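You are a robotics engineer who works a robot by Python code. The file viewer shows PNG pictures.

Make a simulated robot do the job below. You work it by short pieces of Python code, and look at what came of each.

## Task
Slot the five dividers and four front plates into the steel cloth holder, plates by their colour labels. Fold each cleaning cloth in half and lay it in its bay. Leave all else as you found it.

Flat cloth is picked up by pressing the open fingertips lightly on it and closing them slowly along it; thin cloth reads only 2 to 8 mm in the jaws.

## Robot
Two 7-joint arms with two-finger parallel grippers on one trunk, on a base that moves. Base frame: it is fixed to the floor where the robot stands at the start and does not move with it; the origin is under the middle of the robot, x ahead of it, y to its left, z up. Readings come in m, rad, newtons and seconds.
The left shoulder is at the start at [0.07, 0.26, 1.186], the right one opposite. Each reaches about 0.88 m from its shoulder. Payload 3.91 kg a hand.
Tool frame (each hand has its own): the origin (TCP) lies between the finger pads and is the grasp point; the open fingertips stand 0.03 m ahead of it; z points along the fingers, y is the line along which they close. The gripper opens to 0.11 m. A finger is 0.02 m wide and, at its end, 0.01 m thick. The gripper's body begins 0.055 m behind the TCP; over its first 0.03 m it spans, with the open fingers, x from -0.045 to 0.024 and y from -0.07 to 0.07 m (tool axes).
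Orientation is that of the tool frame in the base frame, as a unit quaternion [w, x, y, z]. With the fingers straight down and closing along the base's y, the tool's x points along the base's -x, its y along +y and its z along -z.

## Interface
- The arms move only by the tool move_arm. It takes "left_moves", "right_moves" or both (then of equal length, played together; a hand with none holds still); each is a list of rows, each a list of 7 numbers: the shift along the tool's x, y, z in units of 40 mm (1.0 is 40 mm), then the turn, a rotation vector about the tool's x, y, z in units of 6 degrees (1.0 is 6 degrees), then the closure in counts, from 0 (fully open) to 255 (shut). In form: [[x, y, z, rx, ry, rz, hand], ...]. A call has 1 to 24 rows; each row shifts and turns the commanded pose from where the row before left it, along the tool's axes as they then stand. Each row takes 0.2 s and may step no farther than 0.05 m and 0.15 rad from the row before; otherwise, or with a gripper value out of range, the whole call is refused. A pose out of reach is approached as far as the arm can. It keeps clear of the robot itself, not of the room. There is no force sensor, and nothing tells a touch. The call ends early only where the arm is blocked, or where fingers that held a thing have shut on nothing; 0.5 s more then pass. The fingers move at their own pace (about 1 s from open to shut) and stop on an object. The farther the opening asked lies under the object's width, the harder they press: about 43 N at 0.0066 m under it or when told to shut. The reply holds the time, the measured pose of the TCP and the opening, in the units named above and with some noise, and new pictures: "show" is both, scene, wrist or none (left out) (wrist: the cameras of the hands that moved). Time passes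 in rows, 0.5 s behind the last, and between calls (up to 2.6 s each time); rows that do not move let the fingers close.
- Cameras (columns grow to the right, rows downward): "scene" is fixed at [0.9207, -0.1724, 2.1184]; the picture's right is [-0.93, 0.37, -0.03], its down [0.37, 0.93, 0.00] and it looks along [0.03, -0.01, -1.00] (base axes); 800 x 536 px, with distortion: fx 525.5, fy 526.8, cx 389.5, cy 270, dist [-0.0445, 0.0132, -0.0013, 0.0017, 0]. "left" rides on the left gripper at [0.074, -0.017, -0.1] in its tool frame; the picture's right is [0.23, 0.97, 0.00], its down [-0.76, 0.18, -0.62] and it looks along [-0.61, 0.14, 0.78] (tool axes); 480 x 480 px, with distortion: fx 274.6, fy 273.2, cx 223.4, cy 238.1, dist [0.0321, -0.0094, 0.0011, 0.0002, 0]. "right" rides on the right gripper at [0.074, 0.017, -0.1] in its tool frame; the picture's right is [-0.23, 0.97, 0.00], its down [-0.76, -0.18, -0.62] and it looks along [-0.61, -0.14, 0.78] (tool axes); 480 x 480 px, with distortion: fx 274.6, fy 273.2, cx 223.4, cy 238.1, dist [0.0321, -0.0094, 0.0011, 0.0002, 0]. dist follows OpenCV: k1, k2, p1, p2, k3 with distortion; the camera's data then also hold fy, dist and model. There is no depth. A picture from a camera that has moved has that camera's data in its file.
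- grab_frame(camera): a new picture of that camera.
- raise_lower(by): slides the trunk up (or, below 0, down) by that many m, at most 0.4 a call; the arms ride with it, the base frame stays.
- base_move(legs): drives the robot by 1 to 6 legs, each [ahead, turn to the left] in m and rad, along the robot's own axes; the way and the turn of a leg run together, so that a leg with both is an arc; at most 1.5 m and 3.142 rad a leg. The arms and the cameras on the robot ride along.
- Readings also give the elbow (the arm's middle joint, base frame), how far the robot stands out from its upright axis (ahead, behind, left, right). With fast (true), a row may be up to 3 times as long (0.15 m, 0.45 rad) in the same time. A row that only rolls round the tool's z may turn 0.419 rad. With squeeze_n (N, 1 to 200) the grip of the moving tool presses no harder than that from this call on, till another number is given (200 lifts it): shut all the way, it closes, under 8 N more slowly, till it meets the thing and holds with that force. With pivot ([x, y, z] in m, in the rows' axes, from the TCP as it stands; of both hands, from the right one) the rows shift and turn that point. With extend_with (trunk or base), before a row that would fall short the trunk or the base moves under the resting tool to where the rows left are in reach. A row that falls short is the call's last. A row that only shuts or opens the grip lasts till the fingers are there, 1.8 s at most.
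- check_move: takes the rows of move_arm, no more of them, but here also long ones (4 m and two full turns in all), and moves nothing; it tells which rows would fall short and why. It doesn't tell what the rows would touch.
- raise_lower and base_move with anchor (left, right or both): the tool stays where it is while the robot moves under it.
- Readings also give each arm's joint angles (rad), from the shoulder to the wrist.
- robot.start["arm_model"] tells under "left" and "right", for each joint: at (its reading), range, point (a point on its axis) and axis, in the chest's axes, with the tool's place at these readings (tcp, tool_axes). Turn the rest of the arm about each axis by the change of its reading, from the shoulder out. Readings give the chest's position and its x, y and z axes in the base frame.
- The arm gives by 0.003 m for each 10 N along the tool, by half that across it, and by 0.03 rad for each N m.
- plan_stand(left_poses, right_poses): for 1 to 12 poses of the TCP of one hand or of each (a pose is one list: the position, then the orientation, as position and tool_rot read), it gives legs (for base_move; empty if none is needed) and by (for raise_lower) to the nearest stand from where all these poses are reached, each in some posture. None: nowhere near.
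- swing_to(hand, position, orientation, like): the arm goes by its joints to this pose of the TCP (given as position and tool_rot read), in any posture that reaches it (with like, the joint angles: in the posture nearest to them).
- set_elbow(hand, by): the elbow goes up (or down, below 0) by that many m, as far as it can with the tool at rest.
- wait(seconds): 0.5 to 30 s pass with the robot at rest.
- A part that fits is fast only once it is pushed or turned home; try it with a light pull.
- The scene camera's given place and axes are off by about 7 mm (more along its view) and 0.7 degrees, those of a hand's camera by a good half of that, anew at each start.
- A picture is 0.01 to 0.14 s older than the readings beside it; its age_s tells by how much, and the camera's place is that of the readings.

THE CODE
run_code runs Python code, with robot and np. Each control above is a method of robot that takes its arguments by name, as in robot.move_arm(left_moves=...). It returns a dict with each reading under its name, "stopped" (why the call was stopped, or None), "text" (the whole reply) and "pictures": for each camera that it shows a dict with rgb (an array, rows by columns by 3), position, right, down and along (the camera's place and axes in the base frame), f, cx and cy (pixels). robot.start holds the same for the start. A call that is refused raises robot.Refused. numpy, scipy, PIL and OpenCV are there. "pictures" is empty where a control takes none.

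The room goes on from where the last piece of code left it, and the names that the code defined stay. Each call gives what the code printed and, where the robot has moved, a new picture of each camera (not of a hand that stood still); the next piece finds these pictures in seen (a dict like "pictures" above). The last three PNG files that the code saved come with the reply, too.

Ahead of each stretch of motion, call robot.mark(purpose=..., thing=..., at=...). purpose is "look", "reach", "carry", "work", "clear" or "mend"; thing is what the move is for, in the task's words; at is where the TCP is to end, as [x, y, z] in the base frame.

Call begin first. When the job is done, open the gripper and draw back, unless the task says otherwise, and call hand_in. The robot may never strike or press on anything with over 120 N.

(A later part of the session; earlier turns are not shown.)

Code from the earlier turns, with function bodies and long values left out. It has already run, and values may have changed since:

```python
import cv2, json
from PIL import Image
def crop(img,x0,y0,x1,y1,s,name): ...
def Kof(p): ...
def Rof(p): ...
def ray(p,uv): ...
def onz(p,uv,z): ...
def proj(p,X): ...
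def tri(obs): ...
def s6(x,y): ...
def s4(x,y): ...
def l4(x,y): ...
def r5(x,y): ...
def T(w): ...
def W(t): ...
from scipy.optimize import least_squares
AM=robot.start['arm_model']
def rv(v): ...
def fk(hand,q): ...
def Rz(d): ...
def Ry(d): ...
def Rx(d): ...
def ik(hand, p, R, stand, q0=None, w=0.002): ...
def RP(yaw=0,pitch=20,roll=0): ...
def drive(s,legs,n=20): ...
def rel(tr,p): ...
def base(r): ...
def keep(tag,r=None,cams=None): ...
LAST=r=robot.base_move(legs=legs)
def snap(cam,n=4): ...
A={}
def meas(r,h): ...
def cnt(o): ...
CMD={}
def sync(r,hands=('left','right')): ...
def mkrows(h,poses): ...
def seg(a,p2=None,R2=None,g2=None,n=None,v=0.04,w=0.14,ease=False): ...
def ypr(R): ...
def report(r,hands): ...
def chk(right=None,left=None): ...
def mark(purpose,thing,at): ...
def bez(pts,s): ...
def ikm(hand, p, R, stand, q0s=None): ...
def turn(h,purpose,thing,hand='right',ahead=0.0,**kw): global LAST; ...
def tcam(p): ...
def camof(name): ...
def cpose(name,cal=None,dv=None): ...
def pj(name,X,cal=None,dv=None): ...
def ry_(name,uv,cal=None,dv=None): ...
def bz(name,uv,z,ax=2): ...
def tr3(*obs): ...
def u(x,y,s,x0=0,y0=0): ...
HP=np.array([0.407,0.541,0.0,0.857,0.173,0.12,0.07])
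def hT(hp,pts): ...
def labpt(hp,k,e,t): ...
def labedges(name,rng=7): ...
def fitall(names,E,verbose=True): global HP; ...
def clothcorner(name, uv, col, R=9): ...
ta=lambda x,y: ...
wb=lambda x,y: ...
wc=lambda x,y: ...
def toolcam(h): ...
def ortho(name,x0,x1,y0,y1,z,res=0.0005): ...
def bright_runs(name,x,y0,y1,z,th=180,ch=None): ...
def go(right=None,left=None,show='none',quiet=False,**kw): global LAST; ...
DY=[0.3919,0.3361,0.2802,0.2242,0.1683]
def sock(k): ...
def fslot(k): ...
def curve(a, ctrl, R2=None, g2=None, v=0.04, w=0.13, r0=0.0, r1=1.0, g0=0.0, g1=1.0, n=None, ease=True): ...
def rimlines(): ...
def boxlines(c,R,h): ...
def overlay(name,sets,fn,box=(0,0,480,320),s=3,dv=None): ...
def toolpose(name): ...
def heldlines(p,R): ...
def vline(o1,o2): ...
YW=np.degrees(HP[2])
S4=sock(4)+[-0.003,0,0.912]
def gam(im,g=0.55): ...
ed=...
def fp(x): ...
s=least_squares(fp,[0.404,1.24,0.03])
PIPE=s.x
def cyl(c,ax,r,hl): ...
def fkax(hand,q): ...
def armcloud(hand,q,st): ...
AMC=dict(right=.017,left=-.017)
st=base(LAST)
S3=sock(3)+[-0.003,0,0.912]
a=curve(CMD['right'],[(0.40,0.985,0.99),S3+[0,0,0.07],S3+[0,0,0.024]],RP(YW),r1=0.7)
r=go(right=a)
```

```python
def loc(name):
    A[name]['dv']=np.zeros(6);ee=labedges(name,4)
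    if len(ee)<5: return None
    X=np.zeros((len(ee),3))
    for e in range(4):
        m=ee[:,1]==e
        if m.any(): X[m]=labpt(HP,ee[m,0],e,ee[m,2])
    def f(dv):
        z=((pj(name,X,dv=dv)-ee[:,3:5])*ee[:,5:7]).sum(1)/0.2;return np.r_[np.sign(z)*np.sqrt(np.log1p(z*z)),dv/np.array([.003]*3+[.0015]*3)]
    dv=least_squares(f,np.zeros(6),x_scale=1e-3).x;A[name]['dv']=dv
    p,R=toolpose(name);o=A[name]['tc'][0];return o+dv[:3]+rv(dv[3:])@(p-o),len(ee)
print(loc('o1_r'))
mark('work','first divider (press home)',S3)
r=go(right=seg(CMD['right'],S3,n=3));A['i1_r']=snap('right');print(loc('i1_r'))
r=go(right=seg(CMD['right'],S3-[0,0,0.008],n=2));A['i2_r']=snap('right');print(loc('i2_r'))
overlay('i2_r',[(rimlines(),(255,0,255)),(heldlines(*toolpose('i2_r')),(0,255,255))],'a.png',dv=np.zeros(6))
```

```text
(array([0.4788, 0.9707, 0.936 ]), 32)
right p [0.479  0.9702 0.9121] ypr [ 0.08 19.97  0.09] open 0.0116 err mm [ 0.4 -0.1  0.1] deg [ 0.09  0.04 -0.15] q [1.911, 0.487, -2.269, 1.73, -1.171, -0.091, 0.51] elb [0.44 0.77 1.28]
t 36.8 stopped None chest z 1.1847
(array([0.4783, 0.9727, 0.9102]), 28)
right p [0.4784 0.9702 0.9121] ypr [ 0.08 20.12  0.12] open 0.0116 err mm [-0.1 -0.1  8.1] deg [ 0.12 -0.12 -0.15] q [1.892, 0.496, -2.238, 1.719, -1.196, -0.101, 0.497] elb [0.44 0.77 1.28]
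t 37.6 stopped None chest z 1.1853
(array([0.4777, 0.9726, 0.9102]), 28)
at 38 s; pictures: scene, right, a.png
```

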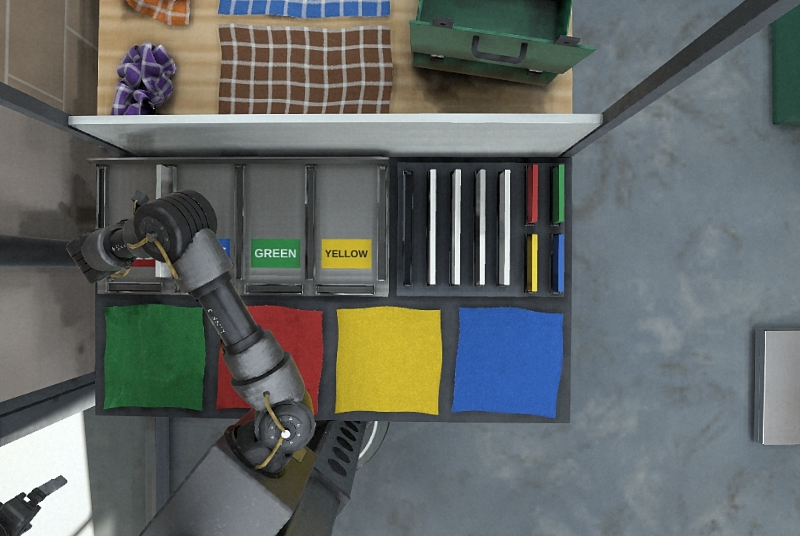

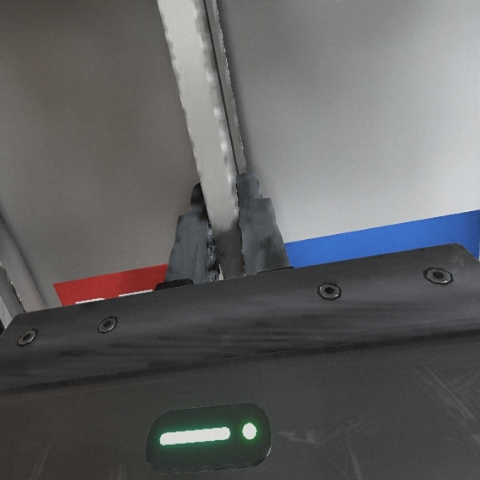

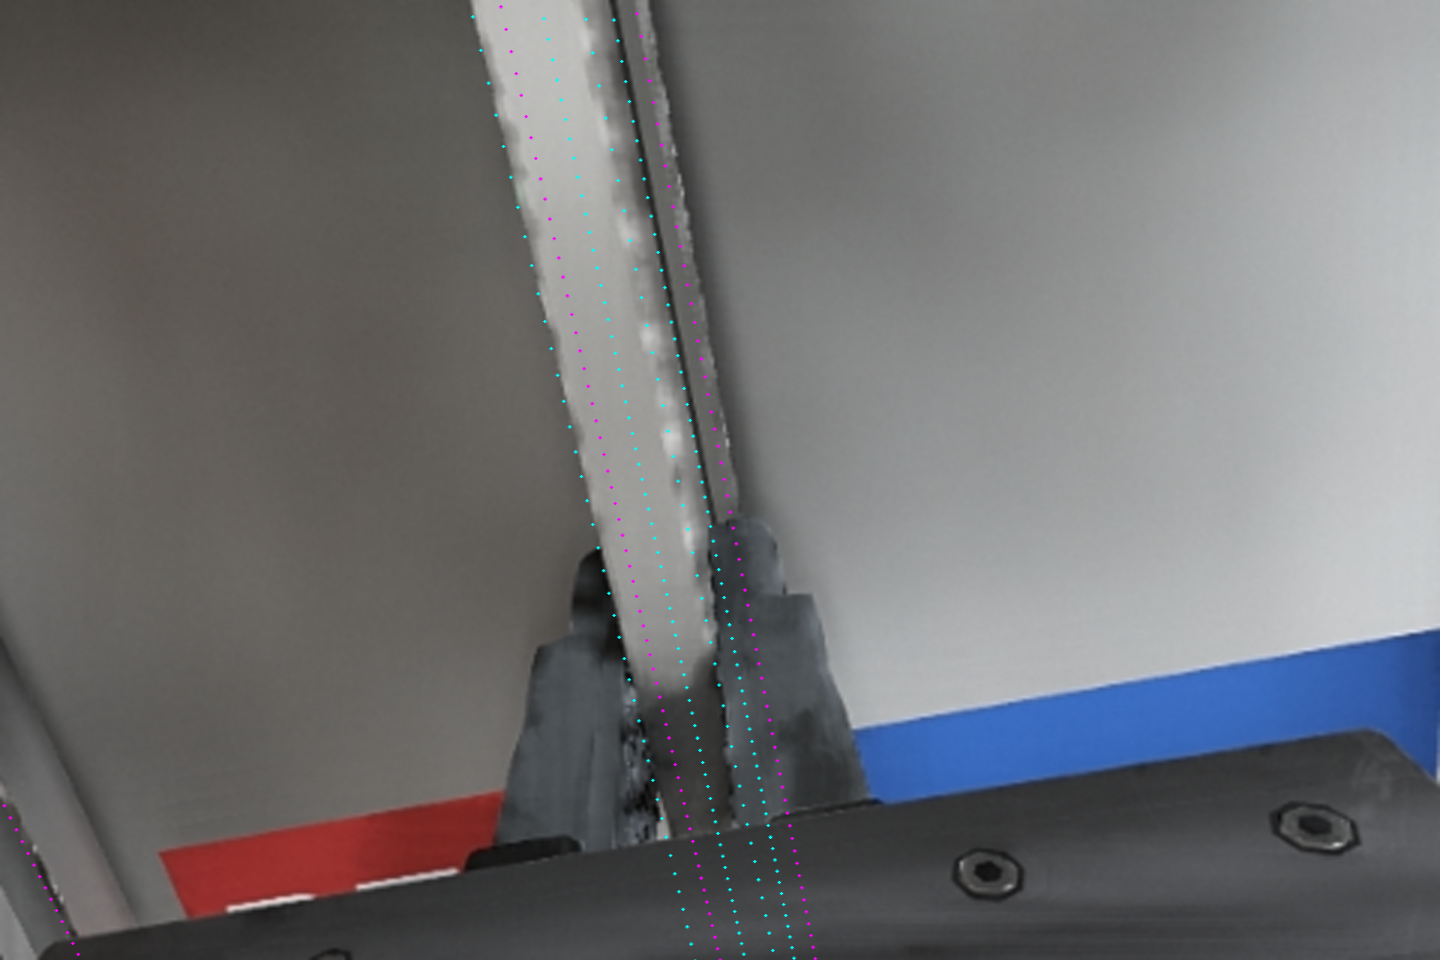

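```python
r=go(right=seg(CMD['right'],S3-[0,0,0.014],n=1));A['i3_r']=snap('right');print(loc('i3_r'))
mark('work','first divider (light pull)',S3+[0,0,0.002])
r=go(right=seg(CMD['right'],S3+[0,0,0.002],n=2));A['i4_r']=snap('right');print(loc('i4_r'))
Image.fromarray(cv2.resize(np.dstack([A['i4_r']['rgb'].mean(2),A['i1_r']['rgb'].mean(2),A['i1_r']['rgb'].mean(2)]).astype(np.uint8)[:320],None,fx=3,fy=3)).save('c.png')
```

```text
right p [0.4784 0.9702 0.9121] ypr [-0.01 20.13  0.14] open 0.0116 err mm [-0.1 -0.1 14.1] deg [ 0.14 -0.13 -0.24] q [1.887, 0.497, -2.236, 1.712, -1.194, -0.101, 0.49] elb [0.44 0.77 1.27]
t 38.0 stopped None chest z 1.1853
(array([0.4778, 0.9725, 0.9103]), 28)
right p [0.4784 0.9702 0.9141] ypr [ 0.01 20.2   0.23] open 0.0116 err mm [-0.2 -0.2  0.1] deg [ 0.23 -0.2  -0.22] q [1.897, 0.499, -2.232, 1.73, -1.204, -0.103, 0.504] elb [0.44 0.77 1.28]
t 38.9 stopped None chest z 1.1847
(array([0.4776, 0.9726, 0.9121]), 28)
at 39 s; pictures: scene, c.png
```

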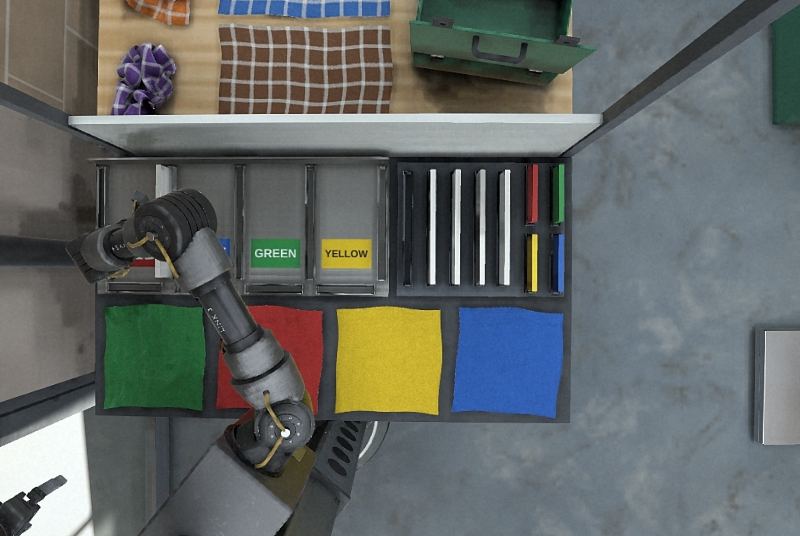

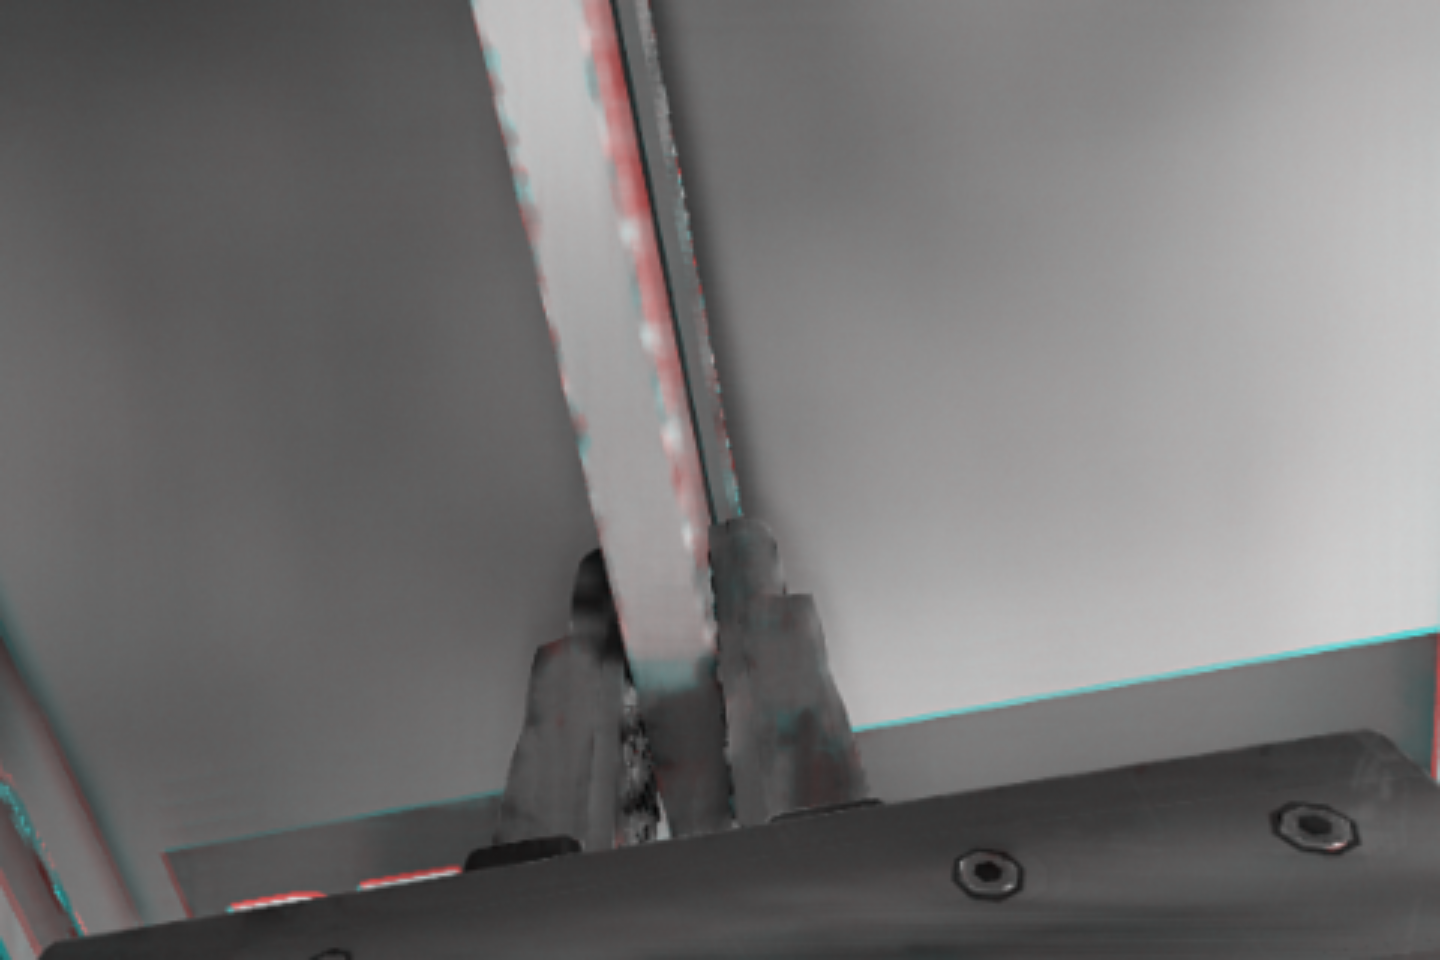

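```python
b=base(LAST)
for h in(52,58,64):
  for pit,dx in((0,0),(5,0),(8,0.01),(5,0.015),(10,0.02)):
    st=(b[0],b[1],h,1.185);out=[]
    for dz in(0,0.05):
        q,e,m=ikm('right',sock(4)+[dx,0,0.912+dz],RP(YW,pit),st,[[1.73,0.06,-2.27,0.87,-1.19,0.21,0.2]])
        cl={k:round(float((np.linalg.norm(v[:,:2]-PIPE[:2],axis=1)-PIPE[2]).min()),3) for k,v in armcloud('right',q,st).items()}
        out.append((q.round(2).tolist(),round(e,4),min(cl.values()),min(cl,key=cl.get)))
    print(h,pit,dx,out)
for pit in(0,5):
  for h in (5,10,15):
    print('pick',pit,h,[ikm('right',[0.472,DY[1],z],RP(YW,pit),(b[0],b[1],h,1.185),[[1.9,1,-2.1,1.8,-1.1,0,-.5]])[0].round(2).tolist() for z in(0.912,0.99)])
```

```text
52 0 0 [([1.7, -0.0, -2.57, 0.58, -1.0, 0.87, 0.12], np.float64(0.0001), 0.015, 'j5'), ([1.77, -0.02, -2.57, 0.55, -1.11, 0.94, 0.03], np.float64(0.0004), 0.01, 'j5')]
52 5 0 [([1.71, 0.01, -2.45, 0.65, -1.08, 0.68, 0.1], np.float64(0.0), 0.012, 'j5'), ([1.8, 0.01, -2.47, 0.66, -1.14, 0.74, 0.07], np.float64(0.0), 0.01, 'j5')]
52 8 0.01 [([1.71, 0.01, -2.45, 0.64, -1.09, 0.63, 0.09], np.float64(0.0), 0.011, 'j5'), ([1.79, 0.01, -2.46, 0.65, -1.15, 0.69, 0.06], np.float64(0.0), 0.01, 'j5')]
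52 5 0.015 [([1.7, -0.01, -2.56, 0.58, -1.01, 0.79, 0.11], np.float64(0.0001), 0.014, 'j5'), ([1.77, -0.02, -2.57, 0.57, -1.1, 0.84, 0.05], np.float64(0.0002), 0.01, 'j5')]
52 10 0.02 [([1.7, 0.0, -2.48, 0.61, -1.08, 0.62, 0.08], np.float64(0.0001), 0.011, 'j5'), ([1.79, -0.0, -2.48, 0.63, -1.14, 0.68, 0.05], np.float64(0.0001), 0.009, 'j5')]
58 0 0 [([1.74, 0.24, -2.3, 0.81, -1.15, 0.59, 0.07], np.float64(0.0), 0.013, 'j5'), ([1.84, 0.23, -2.34, 0.83, -1.19, 0.66, 0.06], np.float64(0.0), 0.012, 'j5')]
58 5 0 [([1.76, 0.26, -2.26, 0.9, -1.16, 0.45, 0.13], np.float64(0.0), 0.013, 'j5'), ([1.85, 0.25, -2.3, 0.92, -1.2, 0.52, 0.12], np.float64(0.0), 0.013, 'j5')]
58 8 0.01 [([1.75, 0.26, -2.26, 0.89, -1.17, 0.39, 0.12], np.float64(0.0), 0.013, 'j5'), ([1.85, 0.25, -2.3, 0.92, -1.21, 0.47, 0.12], np.float64(0.0), 0.012, 'j5')]
58 5 0.015 [([1.74, 0.24, -2.3, 0.82, -1.16, 0.49, 0.07], np.float64(0.0), 0.012, 'j5'), ([1.83, 0.24, -2.33, 0.84, -1.2, 0.56, 0.06], np.float64(0.0), 0.012, 'j5')]
58 10 0.02 [([1.75, 0.25, -2.27, 0.87, -1.17, 0.37, 0.11], np.float64(0.0), 0.013, 'j5'), ([1.84, 0.24, -2.3, 0.9, -1.21, 0.44, 0.1], np.float64(0.0), 0.012, 'j5')]
64 0 0 [([1.79, 0.46, -2.24, 1.04, -1.16, 0.45, 0.15], np.float64(0.0), 0.018, 'j5'), ([1.89, 0.45, -2.29, 1.06, -1.2, 0.52, 0.15], np.float64(0.0), 0.018, 'j5')]
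64 5 0 [([1.8, 0.46, -2.23, 1.11, -1.17, 0.34, 0.21], np.float64(0.0), 0.016, 'j5'), ([1.91, 0.45, -2.28, 1.14, -1.2, 0.42, 0.21], np.float64(0.0), 0.016, 'j5')]
64 8 0.01 [([1.8, 0.46, -2.24, 1.11, -1.17, 0.29, 0.2], np.float64(0.0), 0.015, 'j5'), ([1.9, 0.45, -2.28, 1.13, -1.21, 0.37, 0.2], np.float64(0.0), 0.015, 'j5')]
64 5 0.015 [([1.79, 0.46, -2.24, 1.04, -1.17, 0.36, 0.15], np.float64(0.0), 0.017, 'j5'), ([1.89, 0.45, -2.29, 1.07, -1.21, 0.44, 0.15], np.float64(0.0), 0.018, 'j5')]
64 10 0.02 [([1.79, 0.46, -2.24, 1.09, -1.18, 0.26, 0.19], np.float64(0.0), 0.016, 'j5'), ([1.9, 0.45, -2.28, 1.11, -1.22, 0.34, 0.19], np.float64(0.0), 0.015, 'j5')]
pick 0 5 [[1.88, 0.76, -2.23, 1.41, -1.17, 0.29, -0.85], [2.07, 0.73, -2.31, 1.43, -1.24, 0.41, -0.85]]
pick 0 10 [[1.92, 0.91, -2.24, 1.5, -1.19, 0.24, -0.83], [2.13, 0.88, -2.33, 1.52, -1.28, 0.36, -0.84]]
pick 0 15 [[1.98, 1.06, -2.27, 1.58, -1.23, 0.19, -0.83], [2.22, 1.03, -2.38, 1.6, -1.33, 0.31, -0.83]]
pick 5 5 [[1.88, 0.82, -2.18, 1.5, -1.13, 0.17, -0.81], [2.08, 0.79, -2.26, 1.52, -1.2, 0.3, -0.8]]
pick 5 10 [[1.92, 0.97, -2.2, 1.59, -1.16, 0.13, -0.8], [2.14, 0.94, -2.3, 1.61, -1.25, 0.26, -0.79]]
pick 5 15 [[1.98, 1.12, -2.24, 1.67, -1.2, 0.09, -0.8], [2.24, 1.09, -2.34, 1.68, -1.31, 0.21, -0.79]]
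at 39 s; pictures: none, as the robot has not moved
```

```python
A['i4_s']=snap('scene',2)
C=armcloud('right',LAST['right_joint angles'],base(LAST));box=(40,150,240,330);s=6
im=cv2.resize(gam(A['i4_s']['rgb'],.7)[box[1]:box[3],box[0]:box[2]],None,fx=s,fy=s,interpolation=cv2.INTER_CUBIC)
for k,col in dict(j5=(255,0,0),j6=(0,255,0),body=(0,255,255),elbow=(255,255,0)).items():
    for q in (pj('i4_s',C[k])-box[:2]+.5)*s: cv2.circle(im,(int(q[0]),int(q[1])),2,col,-1)
Image.fromarray(im).save('a.png')
for h in(60,64,68):
  for pit,dx in((0,0.02),(0,0.03),(0,0.04),(5,0.04)):
    st=(b[0],b[1],h,1.185)
    q,e,m=ikm('right',sock(4)+[dx,0,0.93],RP(YW,pit),st,[[1.73,0.06,-2.27,0.87,-1.19,0.21,0.2]])
    C=armcloud('right',q,st);cl={k:round(float((np.linalg.norm(v[:,:2]-PIPE[:2],axis=1)-PIPE[2]).min()),3) for k,v in C.items()}
    print(h,pit,dx,q.round(2),round(e,4),cl,'maxX',max(v[:,0].max() for v in C.values()).round(3))
  C=armcloud('left',LAST['left_joint angles'],(b[0],b[1],h,1.185));print('left maxY',max(v[:,1].max() for v in C.values()).round(3))
```

```text
60 0 0.02 [ 1.77  0.29 -2.34  0.79 -1.17  0.62  0.02] 0.0 {'body': 0.044, 'j7': 0.051, 'j6': 0.032, 'peg': 0.059, 'j5': 0.01, 'elbow': 0.196, 'fore': 0.07, 'upper': 0.27} maxX 0.605
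60 0 0.03 [ 1.76  0.27 -2.38  0.73 -1.16  0.68 -0.01] 0.0 {'body': 0.053, 'j7': 0.059, 'j6': 0.04, 'peg': 0.07, 'j5': 0.01, 'elbow': 0.191, 'fore': 0.066, 'upper': 0.268} maxX 0.615
60 0 0.04 [ 1.75  0.25 -2.45  0.67 -1.13  0.75 -0.02] 0.0 {'body': 0.063, 'j7': 0.067, 'j6': 0.048, 'peg': 0.08, 'j5': 0.012, 'elbow': 0.186, 'fore': 0.064, 'upper': 0.265} maxX 0.625
60 5 0.04 [ 1.76  0.29 -2.34  0.76 -1.18  0.55  0.  ] 0.0 {'body': 0.054, 'j7': 0.055, 'j6': 0.034, 'peg': 0.063, 'j5': 0.009, 'elbow': 0.194, 'fore': 0.068, 'upper': 0.269} maxX 0.617
left maxY 1.245
64 0 0.02 [ 1.81  0.45 -2.28  0.95 -1.18  0.52  0.07] 0.0 {'body': 0.044, 'j7': 0.051, 'j6': 0.032, 'peg': 0.056, 'j5': 0.014, 'elbow': 0.2, 'fore': 0.075, 'upper': 0.264} maxX 0.605
64 0 0.03 [ 1.8   0.43 -2.29  0.89 -1.19  0.55  0.03] 0.0 {'body': 0.053, 'j7': 0.058, 'j6': 0.04, 'peg': 0.068, 'j5': 0.014, 'elbow': 0.196, 'fore': 0.073, 'upper': 0.262} maxX 0.615
64 0 0.04 [ 1.78  0.42 -2.32  0.82 -1.19  0.58 -0.01] 0.0 {'body': 0.063, 'j7': 0.067, 'j6': 0.048, 'peg': 0.08, 'j5': 0.016, 'elbow': 0.191, 'fore': 0.07, 'upper': 0.259} maxX 0.625
64 5 0.04 [ 1.8   0.44 -2.28  0.92 -1.19  0.44  0.05] 0.0 {'body': 0.054, 'j7': 0.056, 'j6': 0.034, 'peg': 0.061, 'j5': 0.013, 'elbow': 0.198, 'fore': 0.074, 'upper': 0.263} maxX 0.617
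left maxY 1.225
68 0 0.02 [ 1.84  0.59 -2.26  1.08 -1.19  0.45  0.11] 0.0 {'body': 0.044, 'j7': 0.051, 'j6': 0.033, 'peg': 0.054, 'j5': 0.018, 'elbow': 0.204, 'fore': 0.079, 'upper': 0.259} maxX 0.605
68 0 0.03 [ 1.83  0.58 -2.27  1.03 -1.2   0.47  0.07] 0.0 {'body': 0.053, 'j7': 0.058, 'j6': 0.04, 'peg': 0.066, 'j5': 0.018, 'elbow': 0.2, 'fore': 0.078, 'upper': 0.257} maxX 0.615
68 0 0.04 [ 1.82  0.57 -2.28  0.97 -1.2   0.49  0.03] 0.0 {'body': 0.063, 'j7': 0.066, 'j6': 0.048, 'peg': 0.077, 'j5': 0.021, 'elbow': 0.196, 'fore': 0.076, 'upper': 0.255} maxX 0.625
68 5 0.04 [ 1.84  0.58 -2.26  1.06 -1.2   0.37  0.09] 0.0 {'body': 0.054, 'j7': 0.055, 'j6': 0.035, 'peg': 0.058, 'j5': 0.017, 'elbow': 0.202, 'fore': 0.078, 'upper': 0.258} maxX 0.617
left maxY 1.204
at 39 s; pictures: a.png
```

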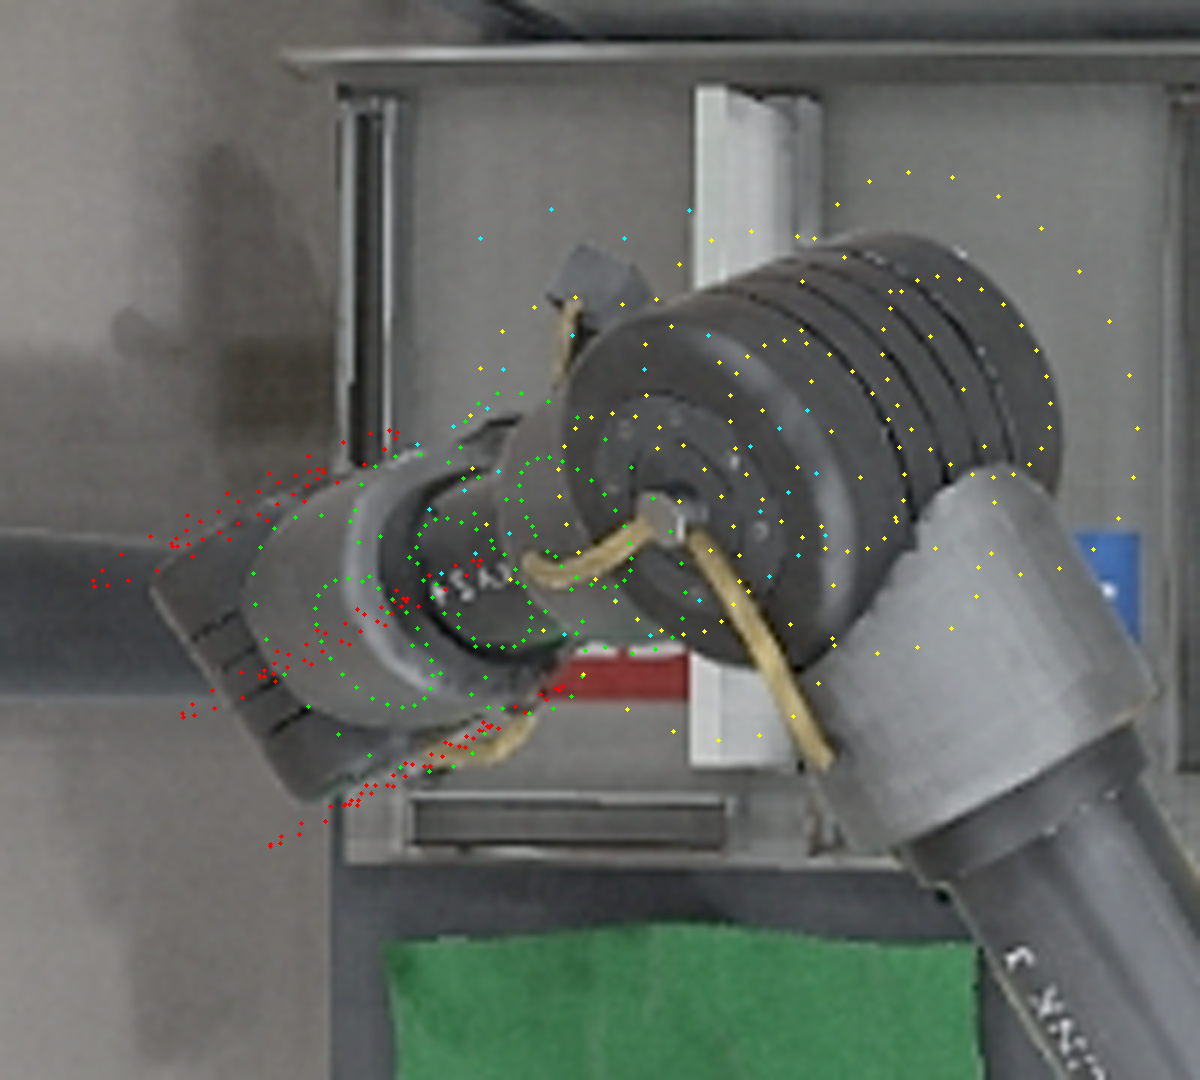

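```python
OPN=cnt(0.04)
def release(p,lift=0.075,R2=None):
    a=[[CMD['right'][0].copy(),CMD['right'][1],OPN]]
    return a
mark('work','first divider (seat it again)',S3)
a=seg(CMD['right'],S3-[0,0,0.001],n=1)
r=go(right=a,quiet=True)
mark('clear','first divider',S3+[0,0,0.08])
a=seg(CMD['right'],g2=OPN,n=1);a+=curve(a[-1],[S3+[0,0,0.08]],v=0.035)
r=go(right=a)
A['u1_r']=snap('right',2)
r=turn(10,'reach','second divider')
A['t2_r']=snap('right');A['t2_s']=snap('scene')
```

```text
right p [0.4784 0.9702 0.9929] ypr [-0.01 20.13  0.14] open 0.0396 err mm [-0.2 -0.2  0.9] deg [ 0.14 -0.13 -0.24] q [2.053, 0.51, -2.197, 1.758, -1.293, 0.031, 0.483] elb [0.43 0.75 1.33]
t 41.3 stopped None chest z 1.1851
base [-0.1361  0.7231 10.5881  1.1851] None []
left p [0.1486 1.003  1.1299] ypr [-169.38   -0.      0.  ] open 0.11 err mm [0. 0. 0.] deg [0. 0. 0.] q [2.618, 0.604, -2.035, 2.475, -1.004, 0.658, -2.85] elb [0.02 1.21 1.46]
right p [0.4916 0.5122 0.9929] ypr [-40.5   20.08   0.14] open 0.0396 err mm [0. 0. 0.] deg [0. 0. 0.] q [2.051, 0.508, -2.196, 1.756, -1.293, 0.03, 0.483] elb [0.32 0.38 1.33]
t 43.8 stopped None chest z 1.1851
at 44 s; pictures: scene, right, left
```

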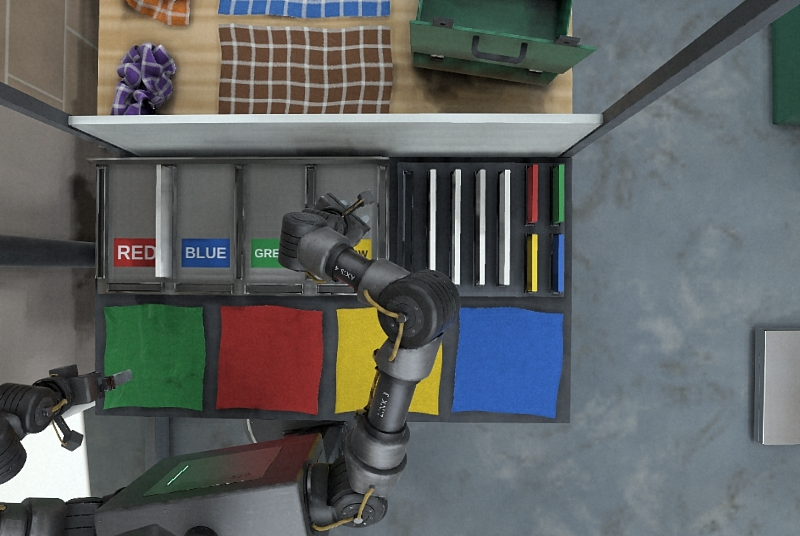

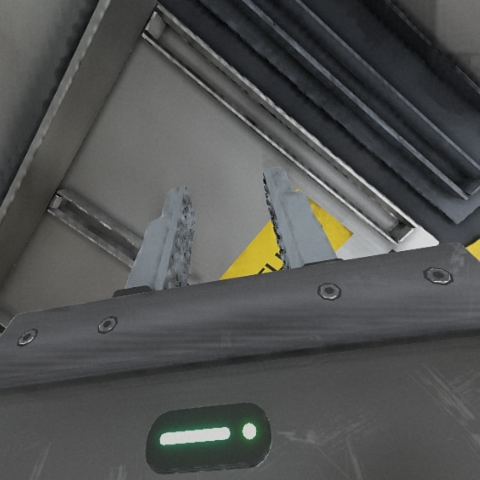

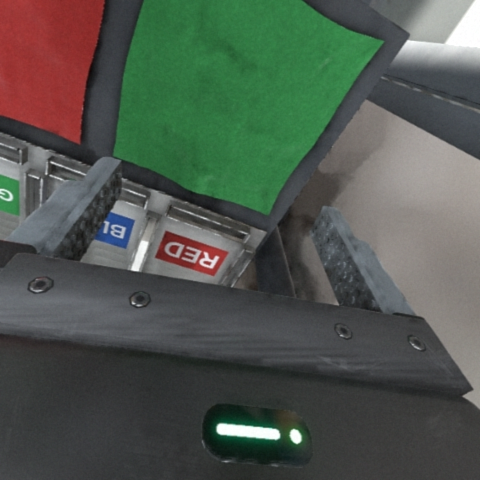

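```python
def stdlines(k): return boxlines(sock(k)+[0,0,0.888],Rz(YW),np.array([0.13,0.006,0.034]))
overlay('t2_s',[(stdlines(3),(255,0,255))],'b.png',box=(120,150,220,300),s=7)
def pick(G,R,thing,tag,over=0.055,via=None):
    mark('reach',thing,G);p=CMD['right'][0]
    top=G+[0,0,over]
    a=curve(CMD['right'],(via or [])+[np.r_[G[:2],max(p[2],top[2]+0.025)],top],R,OPN,r1=0.85,g1=0.6)
    a+=seg(a[-1],G+[0,0,0.02],n=2);a+=seg(a[-1],G,n=1)
    chk(right=a)
    go(right=a);A[tag+'p_r']=snap('right',2)
    go(right=seg(CMD['right'],g2=255.,n=1));A[tag+'g_r']=snap('right',2)
G=np.array([0.492,DY[1]+0.0001,0.912]);Rg=RP(YW,0)
pick(G,Rg,'second divider','d2')
HELD=(Rg.T@(np.array([0.472,DY[1],0.888])-G),Rg.T@Rz(YW),np.array([0.13,0.006,0.034]))
overlay('d2g_r',[(heldlines(*toolpose('d2g_r')),(255,0,255))],'a.png')
```

```text
every row is in reach
right p [0.4922 0.3352 0.9111] ypr [ 0.14  0.09 -0.06] open 0.0396 err mm [ 0.2 -1.  -0.9] deg [-0.06 -0.09 -0.09] q [1.899, 0.883, -2.239, 1.408, -1.192, 0.265, -0.88] elb [0.28 0.25 1.25]
t 46.9 stopped None chest z 1.1851
right p [0.4924 0.3354 0.911 ] ypr [ 0.14  0.09 -0.06] open 0.0116 err mm [ 0.4 -0.8 -1. ] deg [-0.06 -0.09 -0.09] q [1.897, 0.883, -2.239, 1.408, -1.192, 0.267, -0.88] elb [0.28 0.25 1.25]
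t 47.7 stopped None chest z 1.1851
at 48 s; pictures: scene, right, b.png, a.png
```

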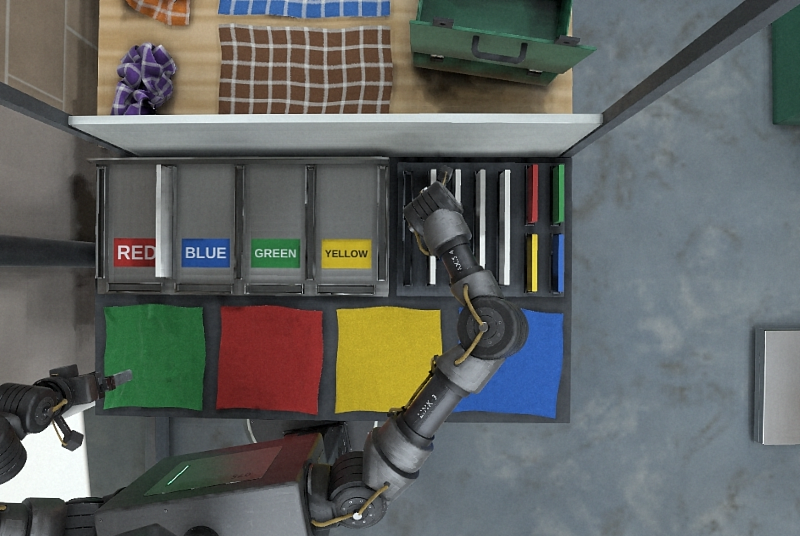

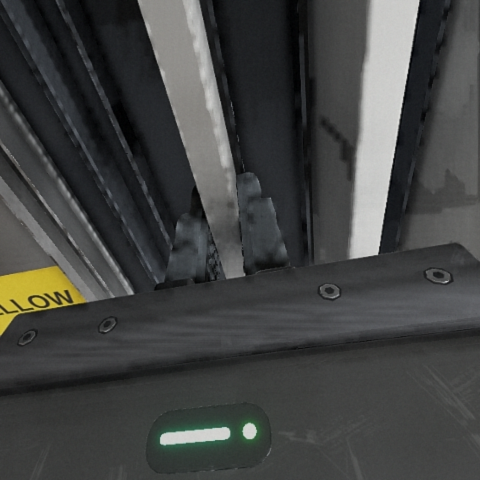

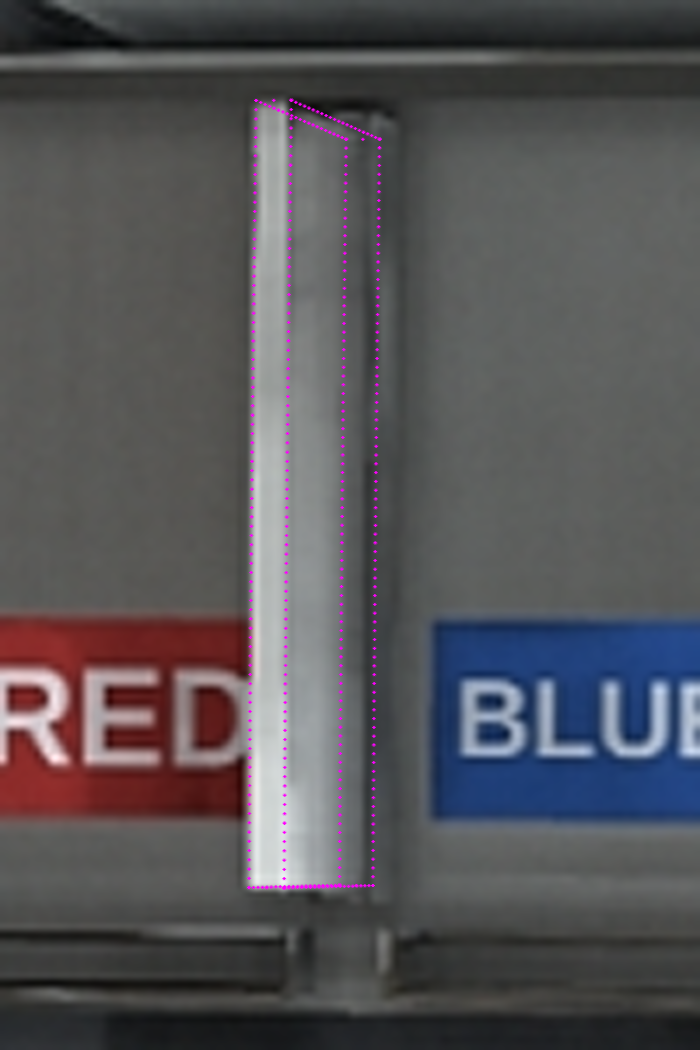

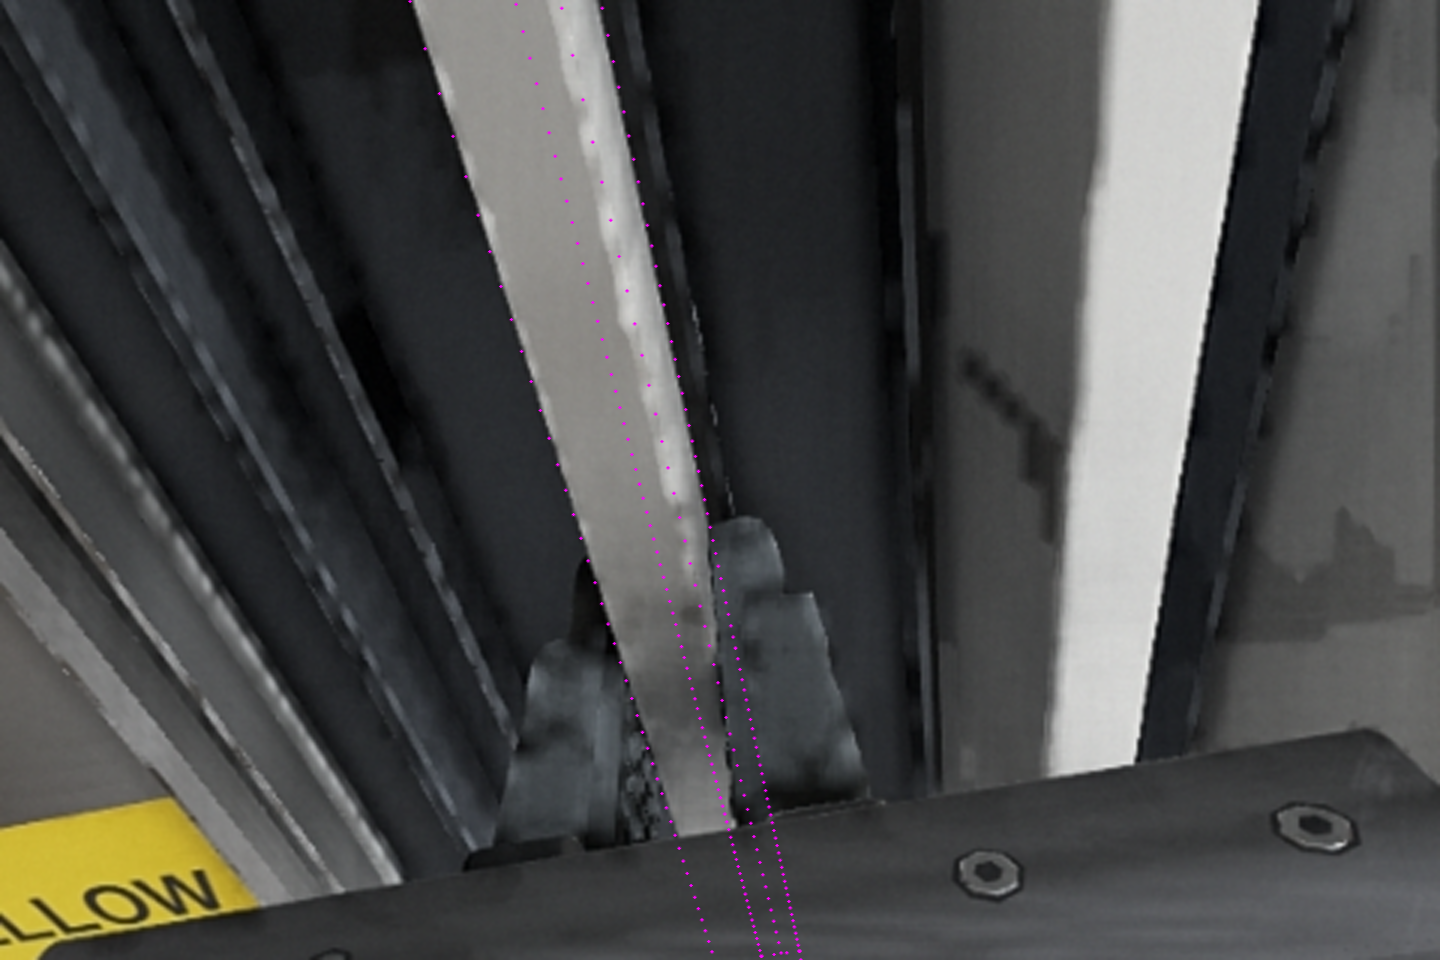

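```python
def resync(h='right'):
    p,R=meas(LAST,h);CMD[h][0]=p;CMD[h][1]=R
CMD['right'][0]=np.array([0.4923,0.3353,0.911]);G=CMD['right'][0].copy()
HELD=(Rg.T@(np.array([0.472,G[1],0.888])-G),Rg.T@Rz(YW),np.array([0.13,0.006,0.034]))
a=seg(CMD['right'],G+[0,0,0.03],n=2)
a+=curve(a[-1],[G+[0,0,0.09],(0.46,0.42,1.0),(0.412,0.523,1.0)],RP(-26,0),r0=0.4)
chk(right=a)
mark('carry','second divider',a[-1][0])
r=go(right=a)
A['c3_r']=snap('right',2)
r=turn(62,'carry','second divider')
A['c4_r']=snap('right')
print(loc('c4_r'))
overlay('c4_r',[(rimlines(),(255,0,255)),(heldlines(*toolpose('c4_r')),(0,255,255))],'a.png',dv=np.zeros(6))
```

```text
every row is in reach
right p [0.4116 0.5223 0.9999] ypr [-25.8    0.26   0.02] open 0.0116 err mm [-0.4 -0.7 -0.1] deg [-0.09 -0.24  0.2 ] q [2.086, 0.67, -2.108, 1.923, -1.246, 0.3, 0.26] elb [0.3  0.32 1.33]
t 50.0 stopped None chest z 1.1851
base [-0.1351  0.7222 61.1495  1.1851] None []
left p [-0.17    1.1203  1.1301] ypr [-118.82    0.05   -0.1 ] open 0.11 err mm [0. 0. 0.] deg [0. 0. 0.] q [2.616, 0.604, -2.033, 2.473, -1.005, 0.656, -2.852] elb [-0.41  1.16  1.46]
right p [0.3671 1.0177 0.9999] ypr [24.75  0.16 -0.  ] open 0.0116 err mm [0. 0. 0.] deg [0. 0. 0.] q [2.086, 0.67, -2.107, 1.923, -1.248, 0.3, 0.26] elb [0.45 0.8  1.33]
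t 52.8 stopped None chest z 1.1851
(array([0.3679, 1.0193, 0.9995]), 61)
at 53 s; pictures: scene, right, left, a.png
```

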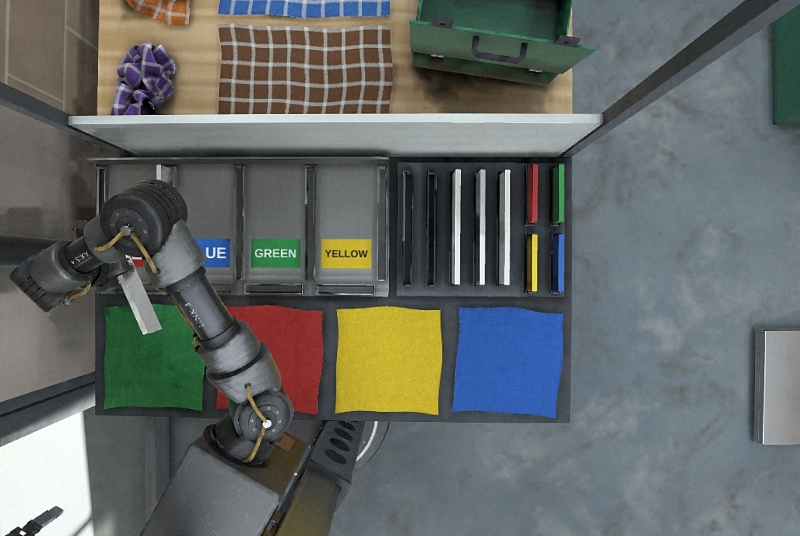

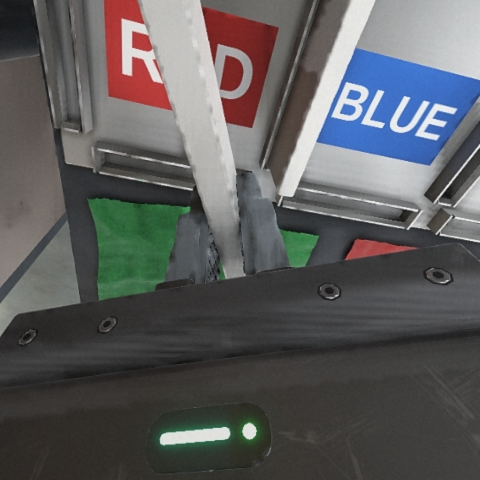

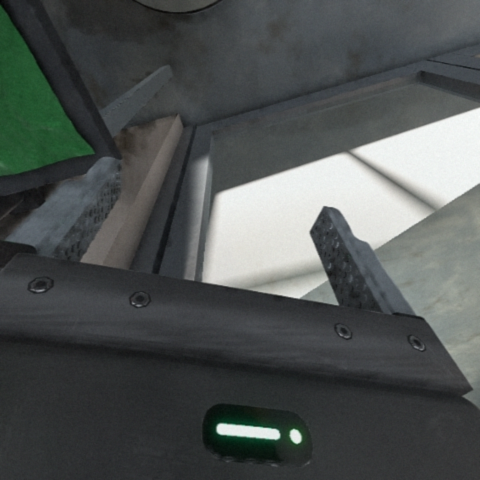

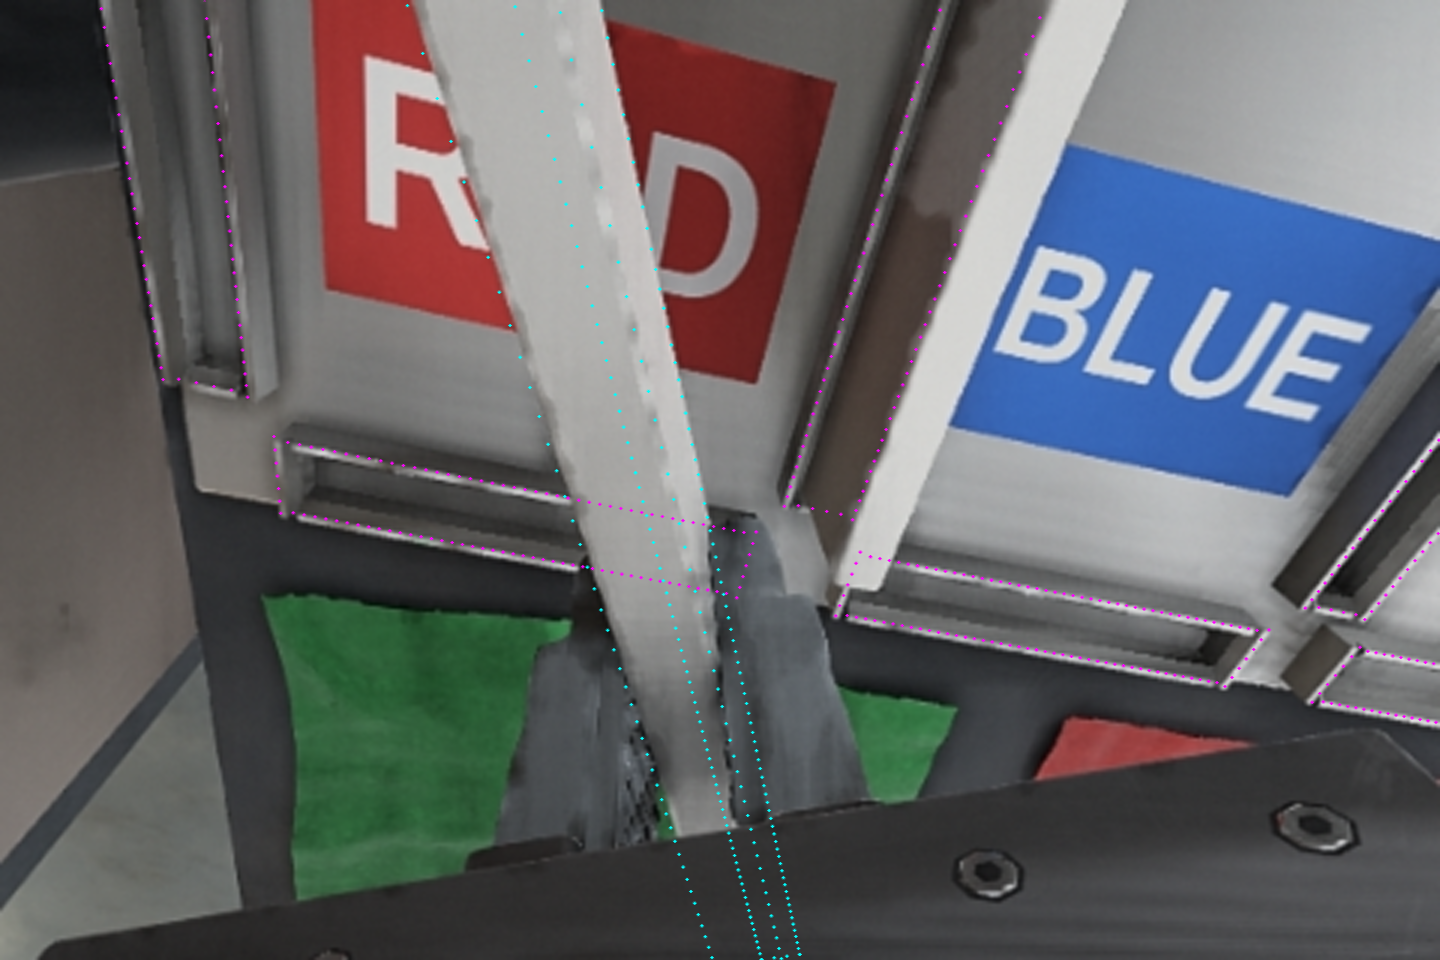

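```python
A['c4_s']=snap('scene',3)
HELD=(Rg.T@(np.array([0.472,G[1]+0.0004,0.888])-G),Rg.T@Rz(YW),np.array([0.13,0.006,0.034]))
overlay('c4_s',[(heldlines(*toolpose('c4_r')),(255,0,255))],'b.png',box=(90,230,190,350),s=8)
S4=sock(4)+[0.0203,-0.0004,0.911];R4=RP(YW,0)
a=curve(CMD['right'],[(0.46,1.05,1.0),S4+[-0.003,-0.06,0.075],S4+[0,-0.03,0.055]],R4,r1=0.75)
chk(right=a+[[S4+[0,0,0.025],R4,255.],[S4-[0,0,0.005],R4,255.]])
mark('carry','second divider',S4)
r=go(right=a)
def pipecl(h='right',shift=(0,0)):
    C=armcloud(h,LAST[h+'_joint angles'],base(LAST));return {k:round(float((np.linalg.norm(v[:,:2]+shift-PIPE[:2],axis=1)-PIPE[2]).min()),3) for k,v in C.items()}
print(pipecl(),pipecl(shift=(0,0.03)))
A['o2_r']=snap('right');print(loc('o2_r'))
overlay('o2_r',[(rimlines(),(255,0,255)),(heldlines(*toolpose('o2_r')),(0,255,255))],'a.png',dv=np.zeros(6))
```

```text
every row is in reach
right p [0.5004 1.1125 0.9661] ypr [0.24 0.22 0.12] open 0.0116 err mm [-0.8  0.2  0.1] deg [ 0.13 -0.22  0.01] q [1.881, 0.461, -2.231, 1.049, -1.248, 0.49, 0.07] elb [0.42 0.88 1.27]
t 54.3 stopped None chest z 1.1851
{'body': 0.059, 'j7': 0.073, 'j6': 0.057, 'peg': 0.07, 'j5': 0.045, 'elbow': 0.238, 'fore': 0.11, 'upper': 0.293} {'body': 0.044, 'j7': 0.051, 'j6': 0.032, 'peg': 0.056, 'j5': 0.015, 'elbow': 0.208, 'fore': 0.08, 'upper': 0.263}
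(array([0.502 , 1.1144, 0.9676]), 28)
at 54 s; pictures: scene, right, b.png, a.png
```

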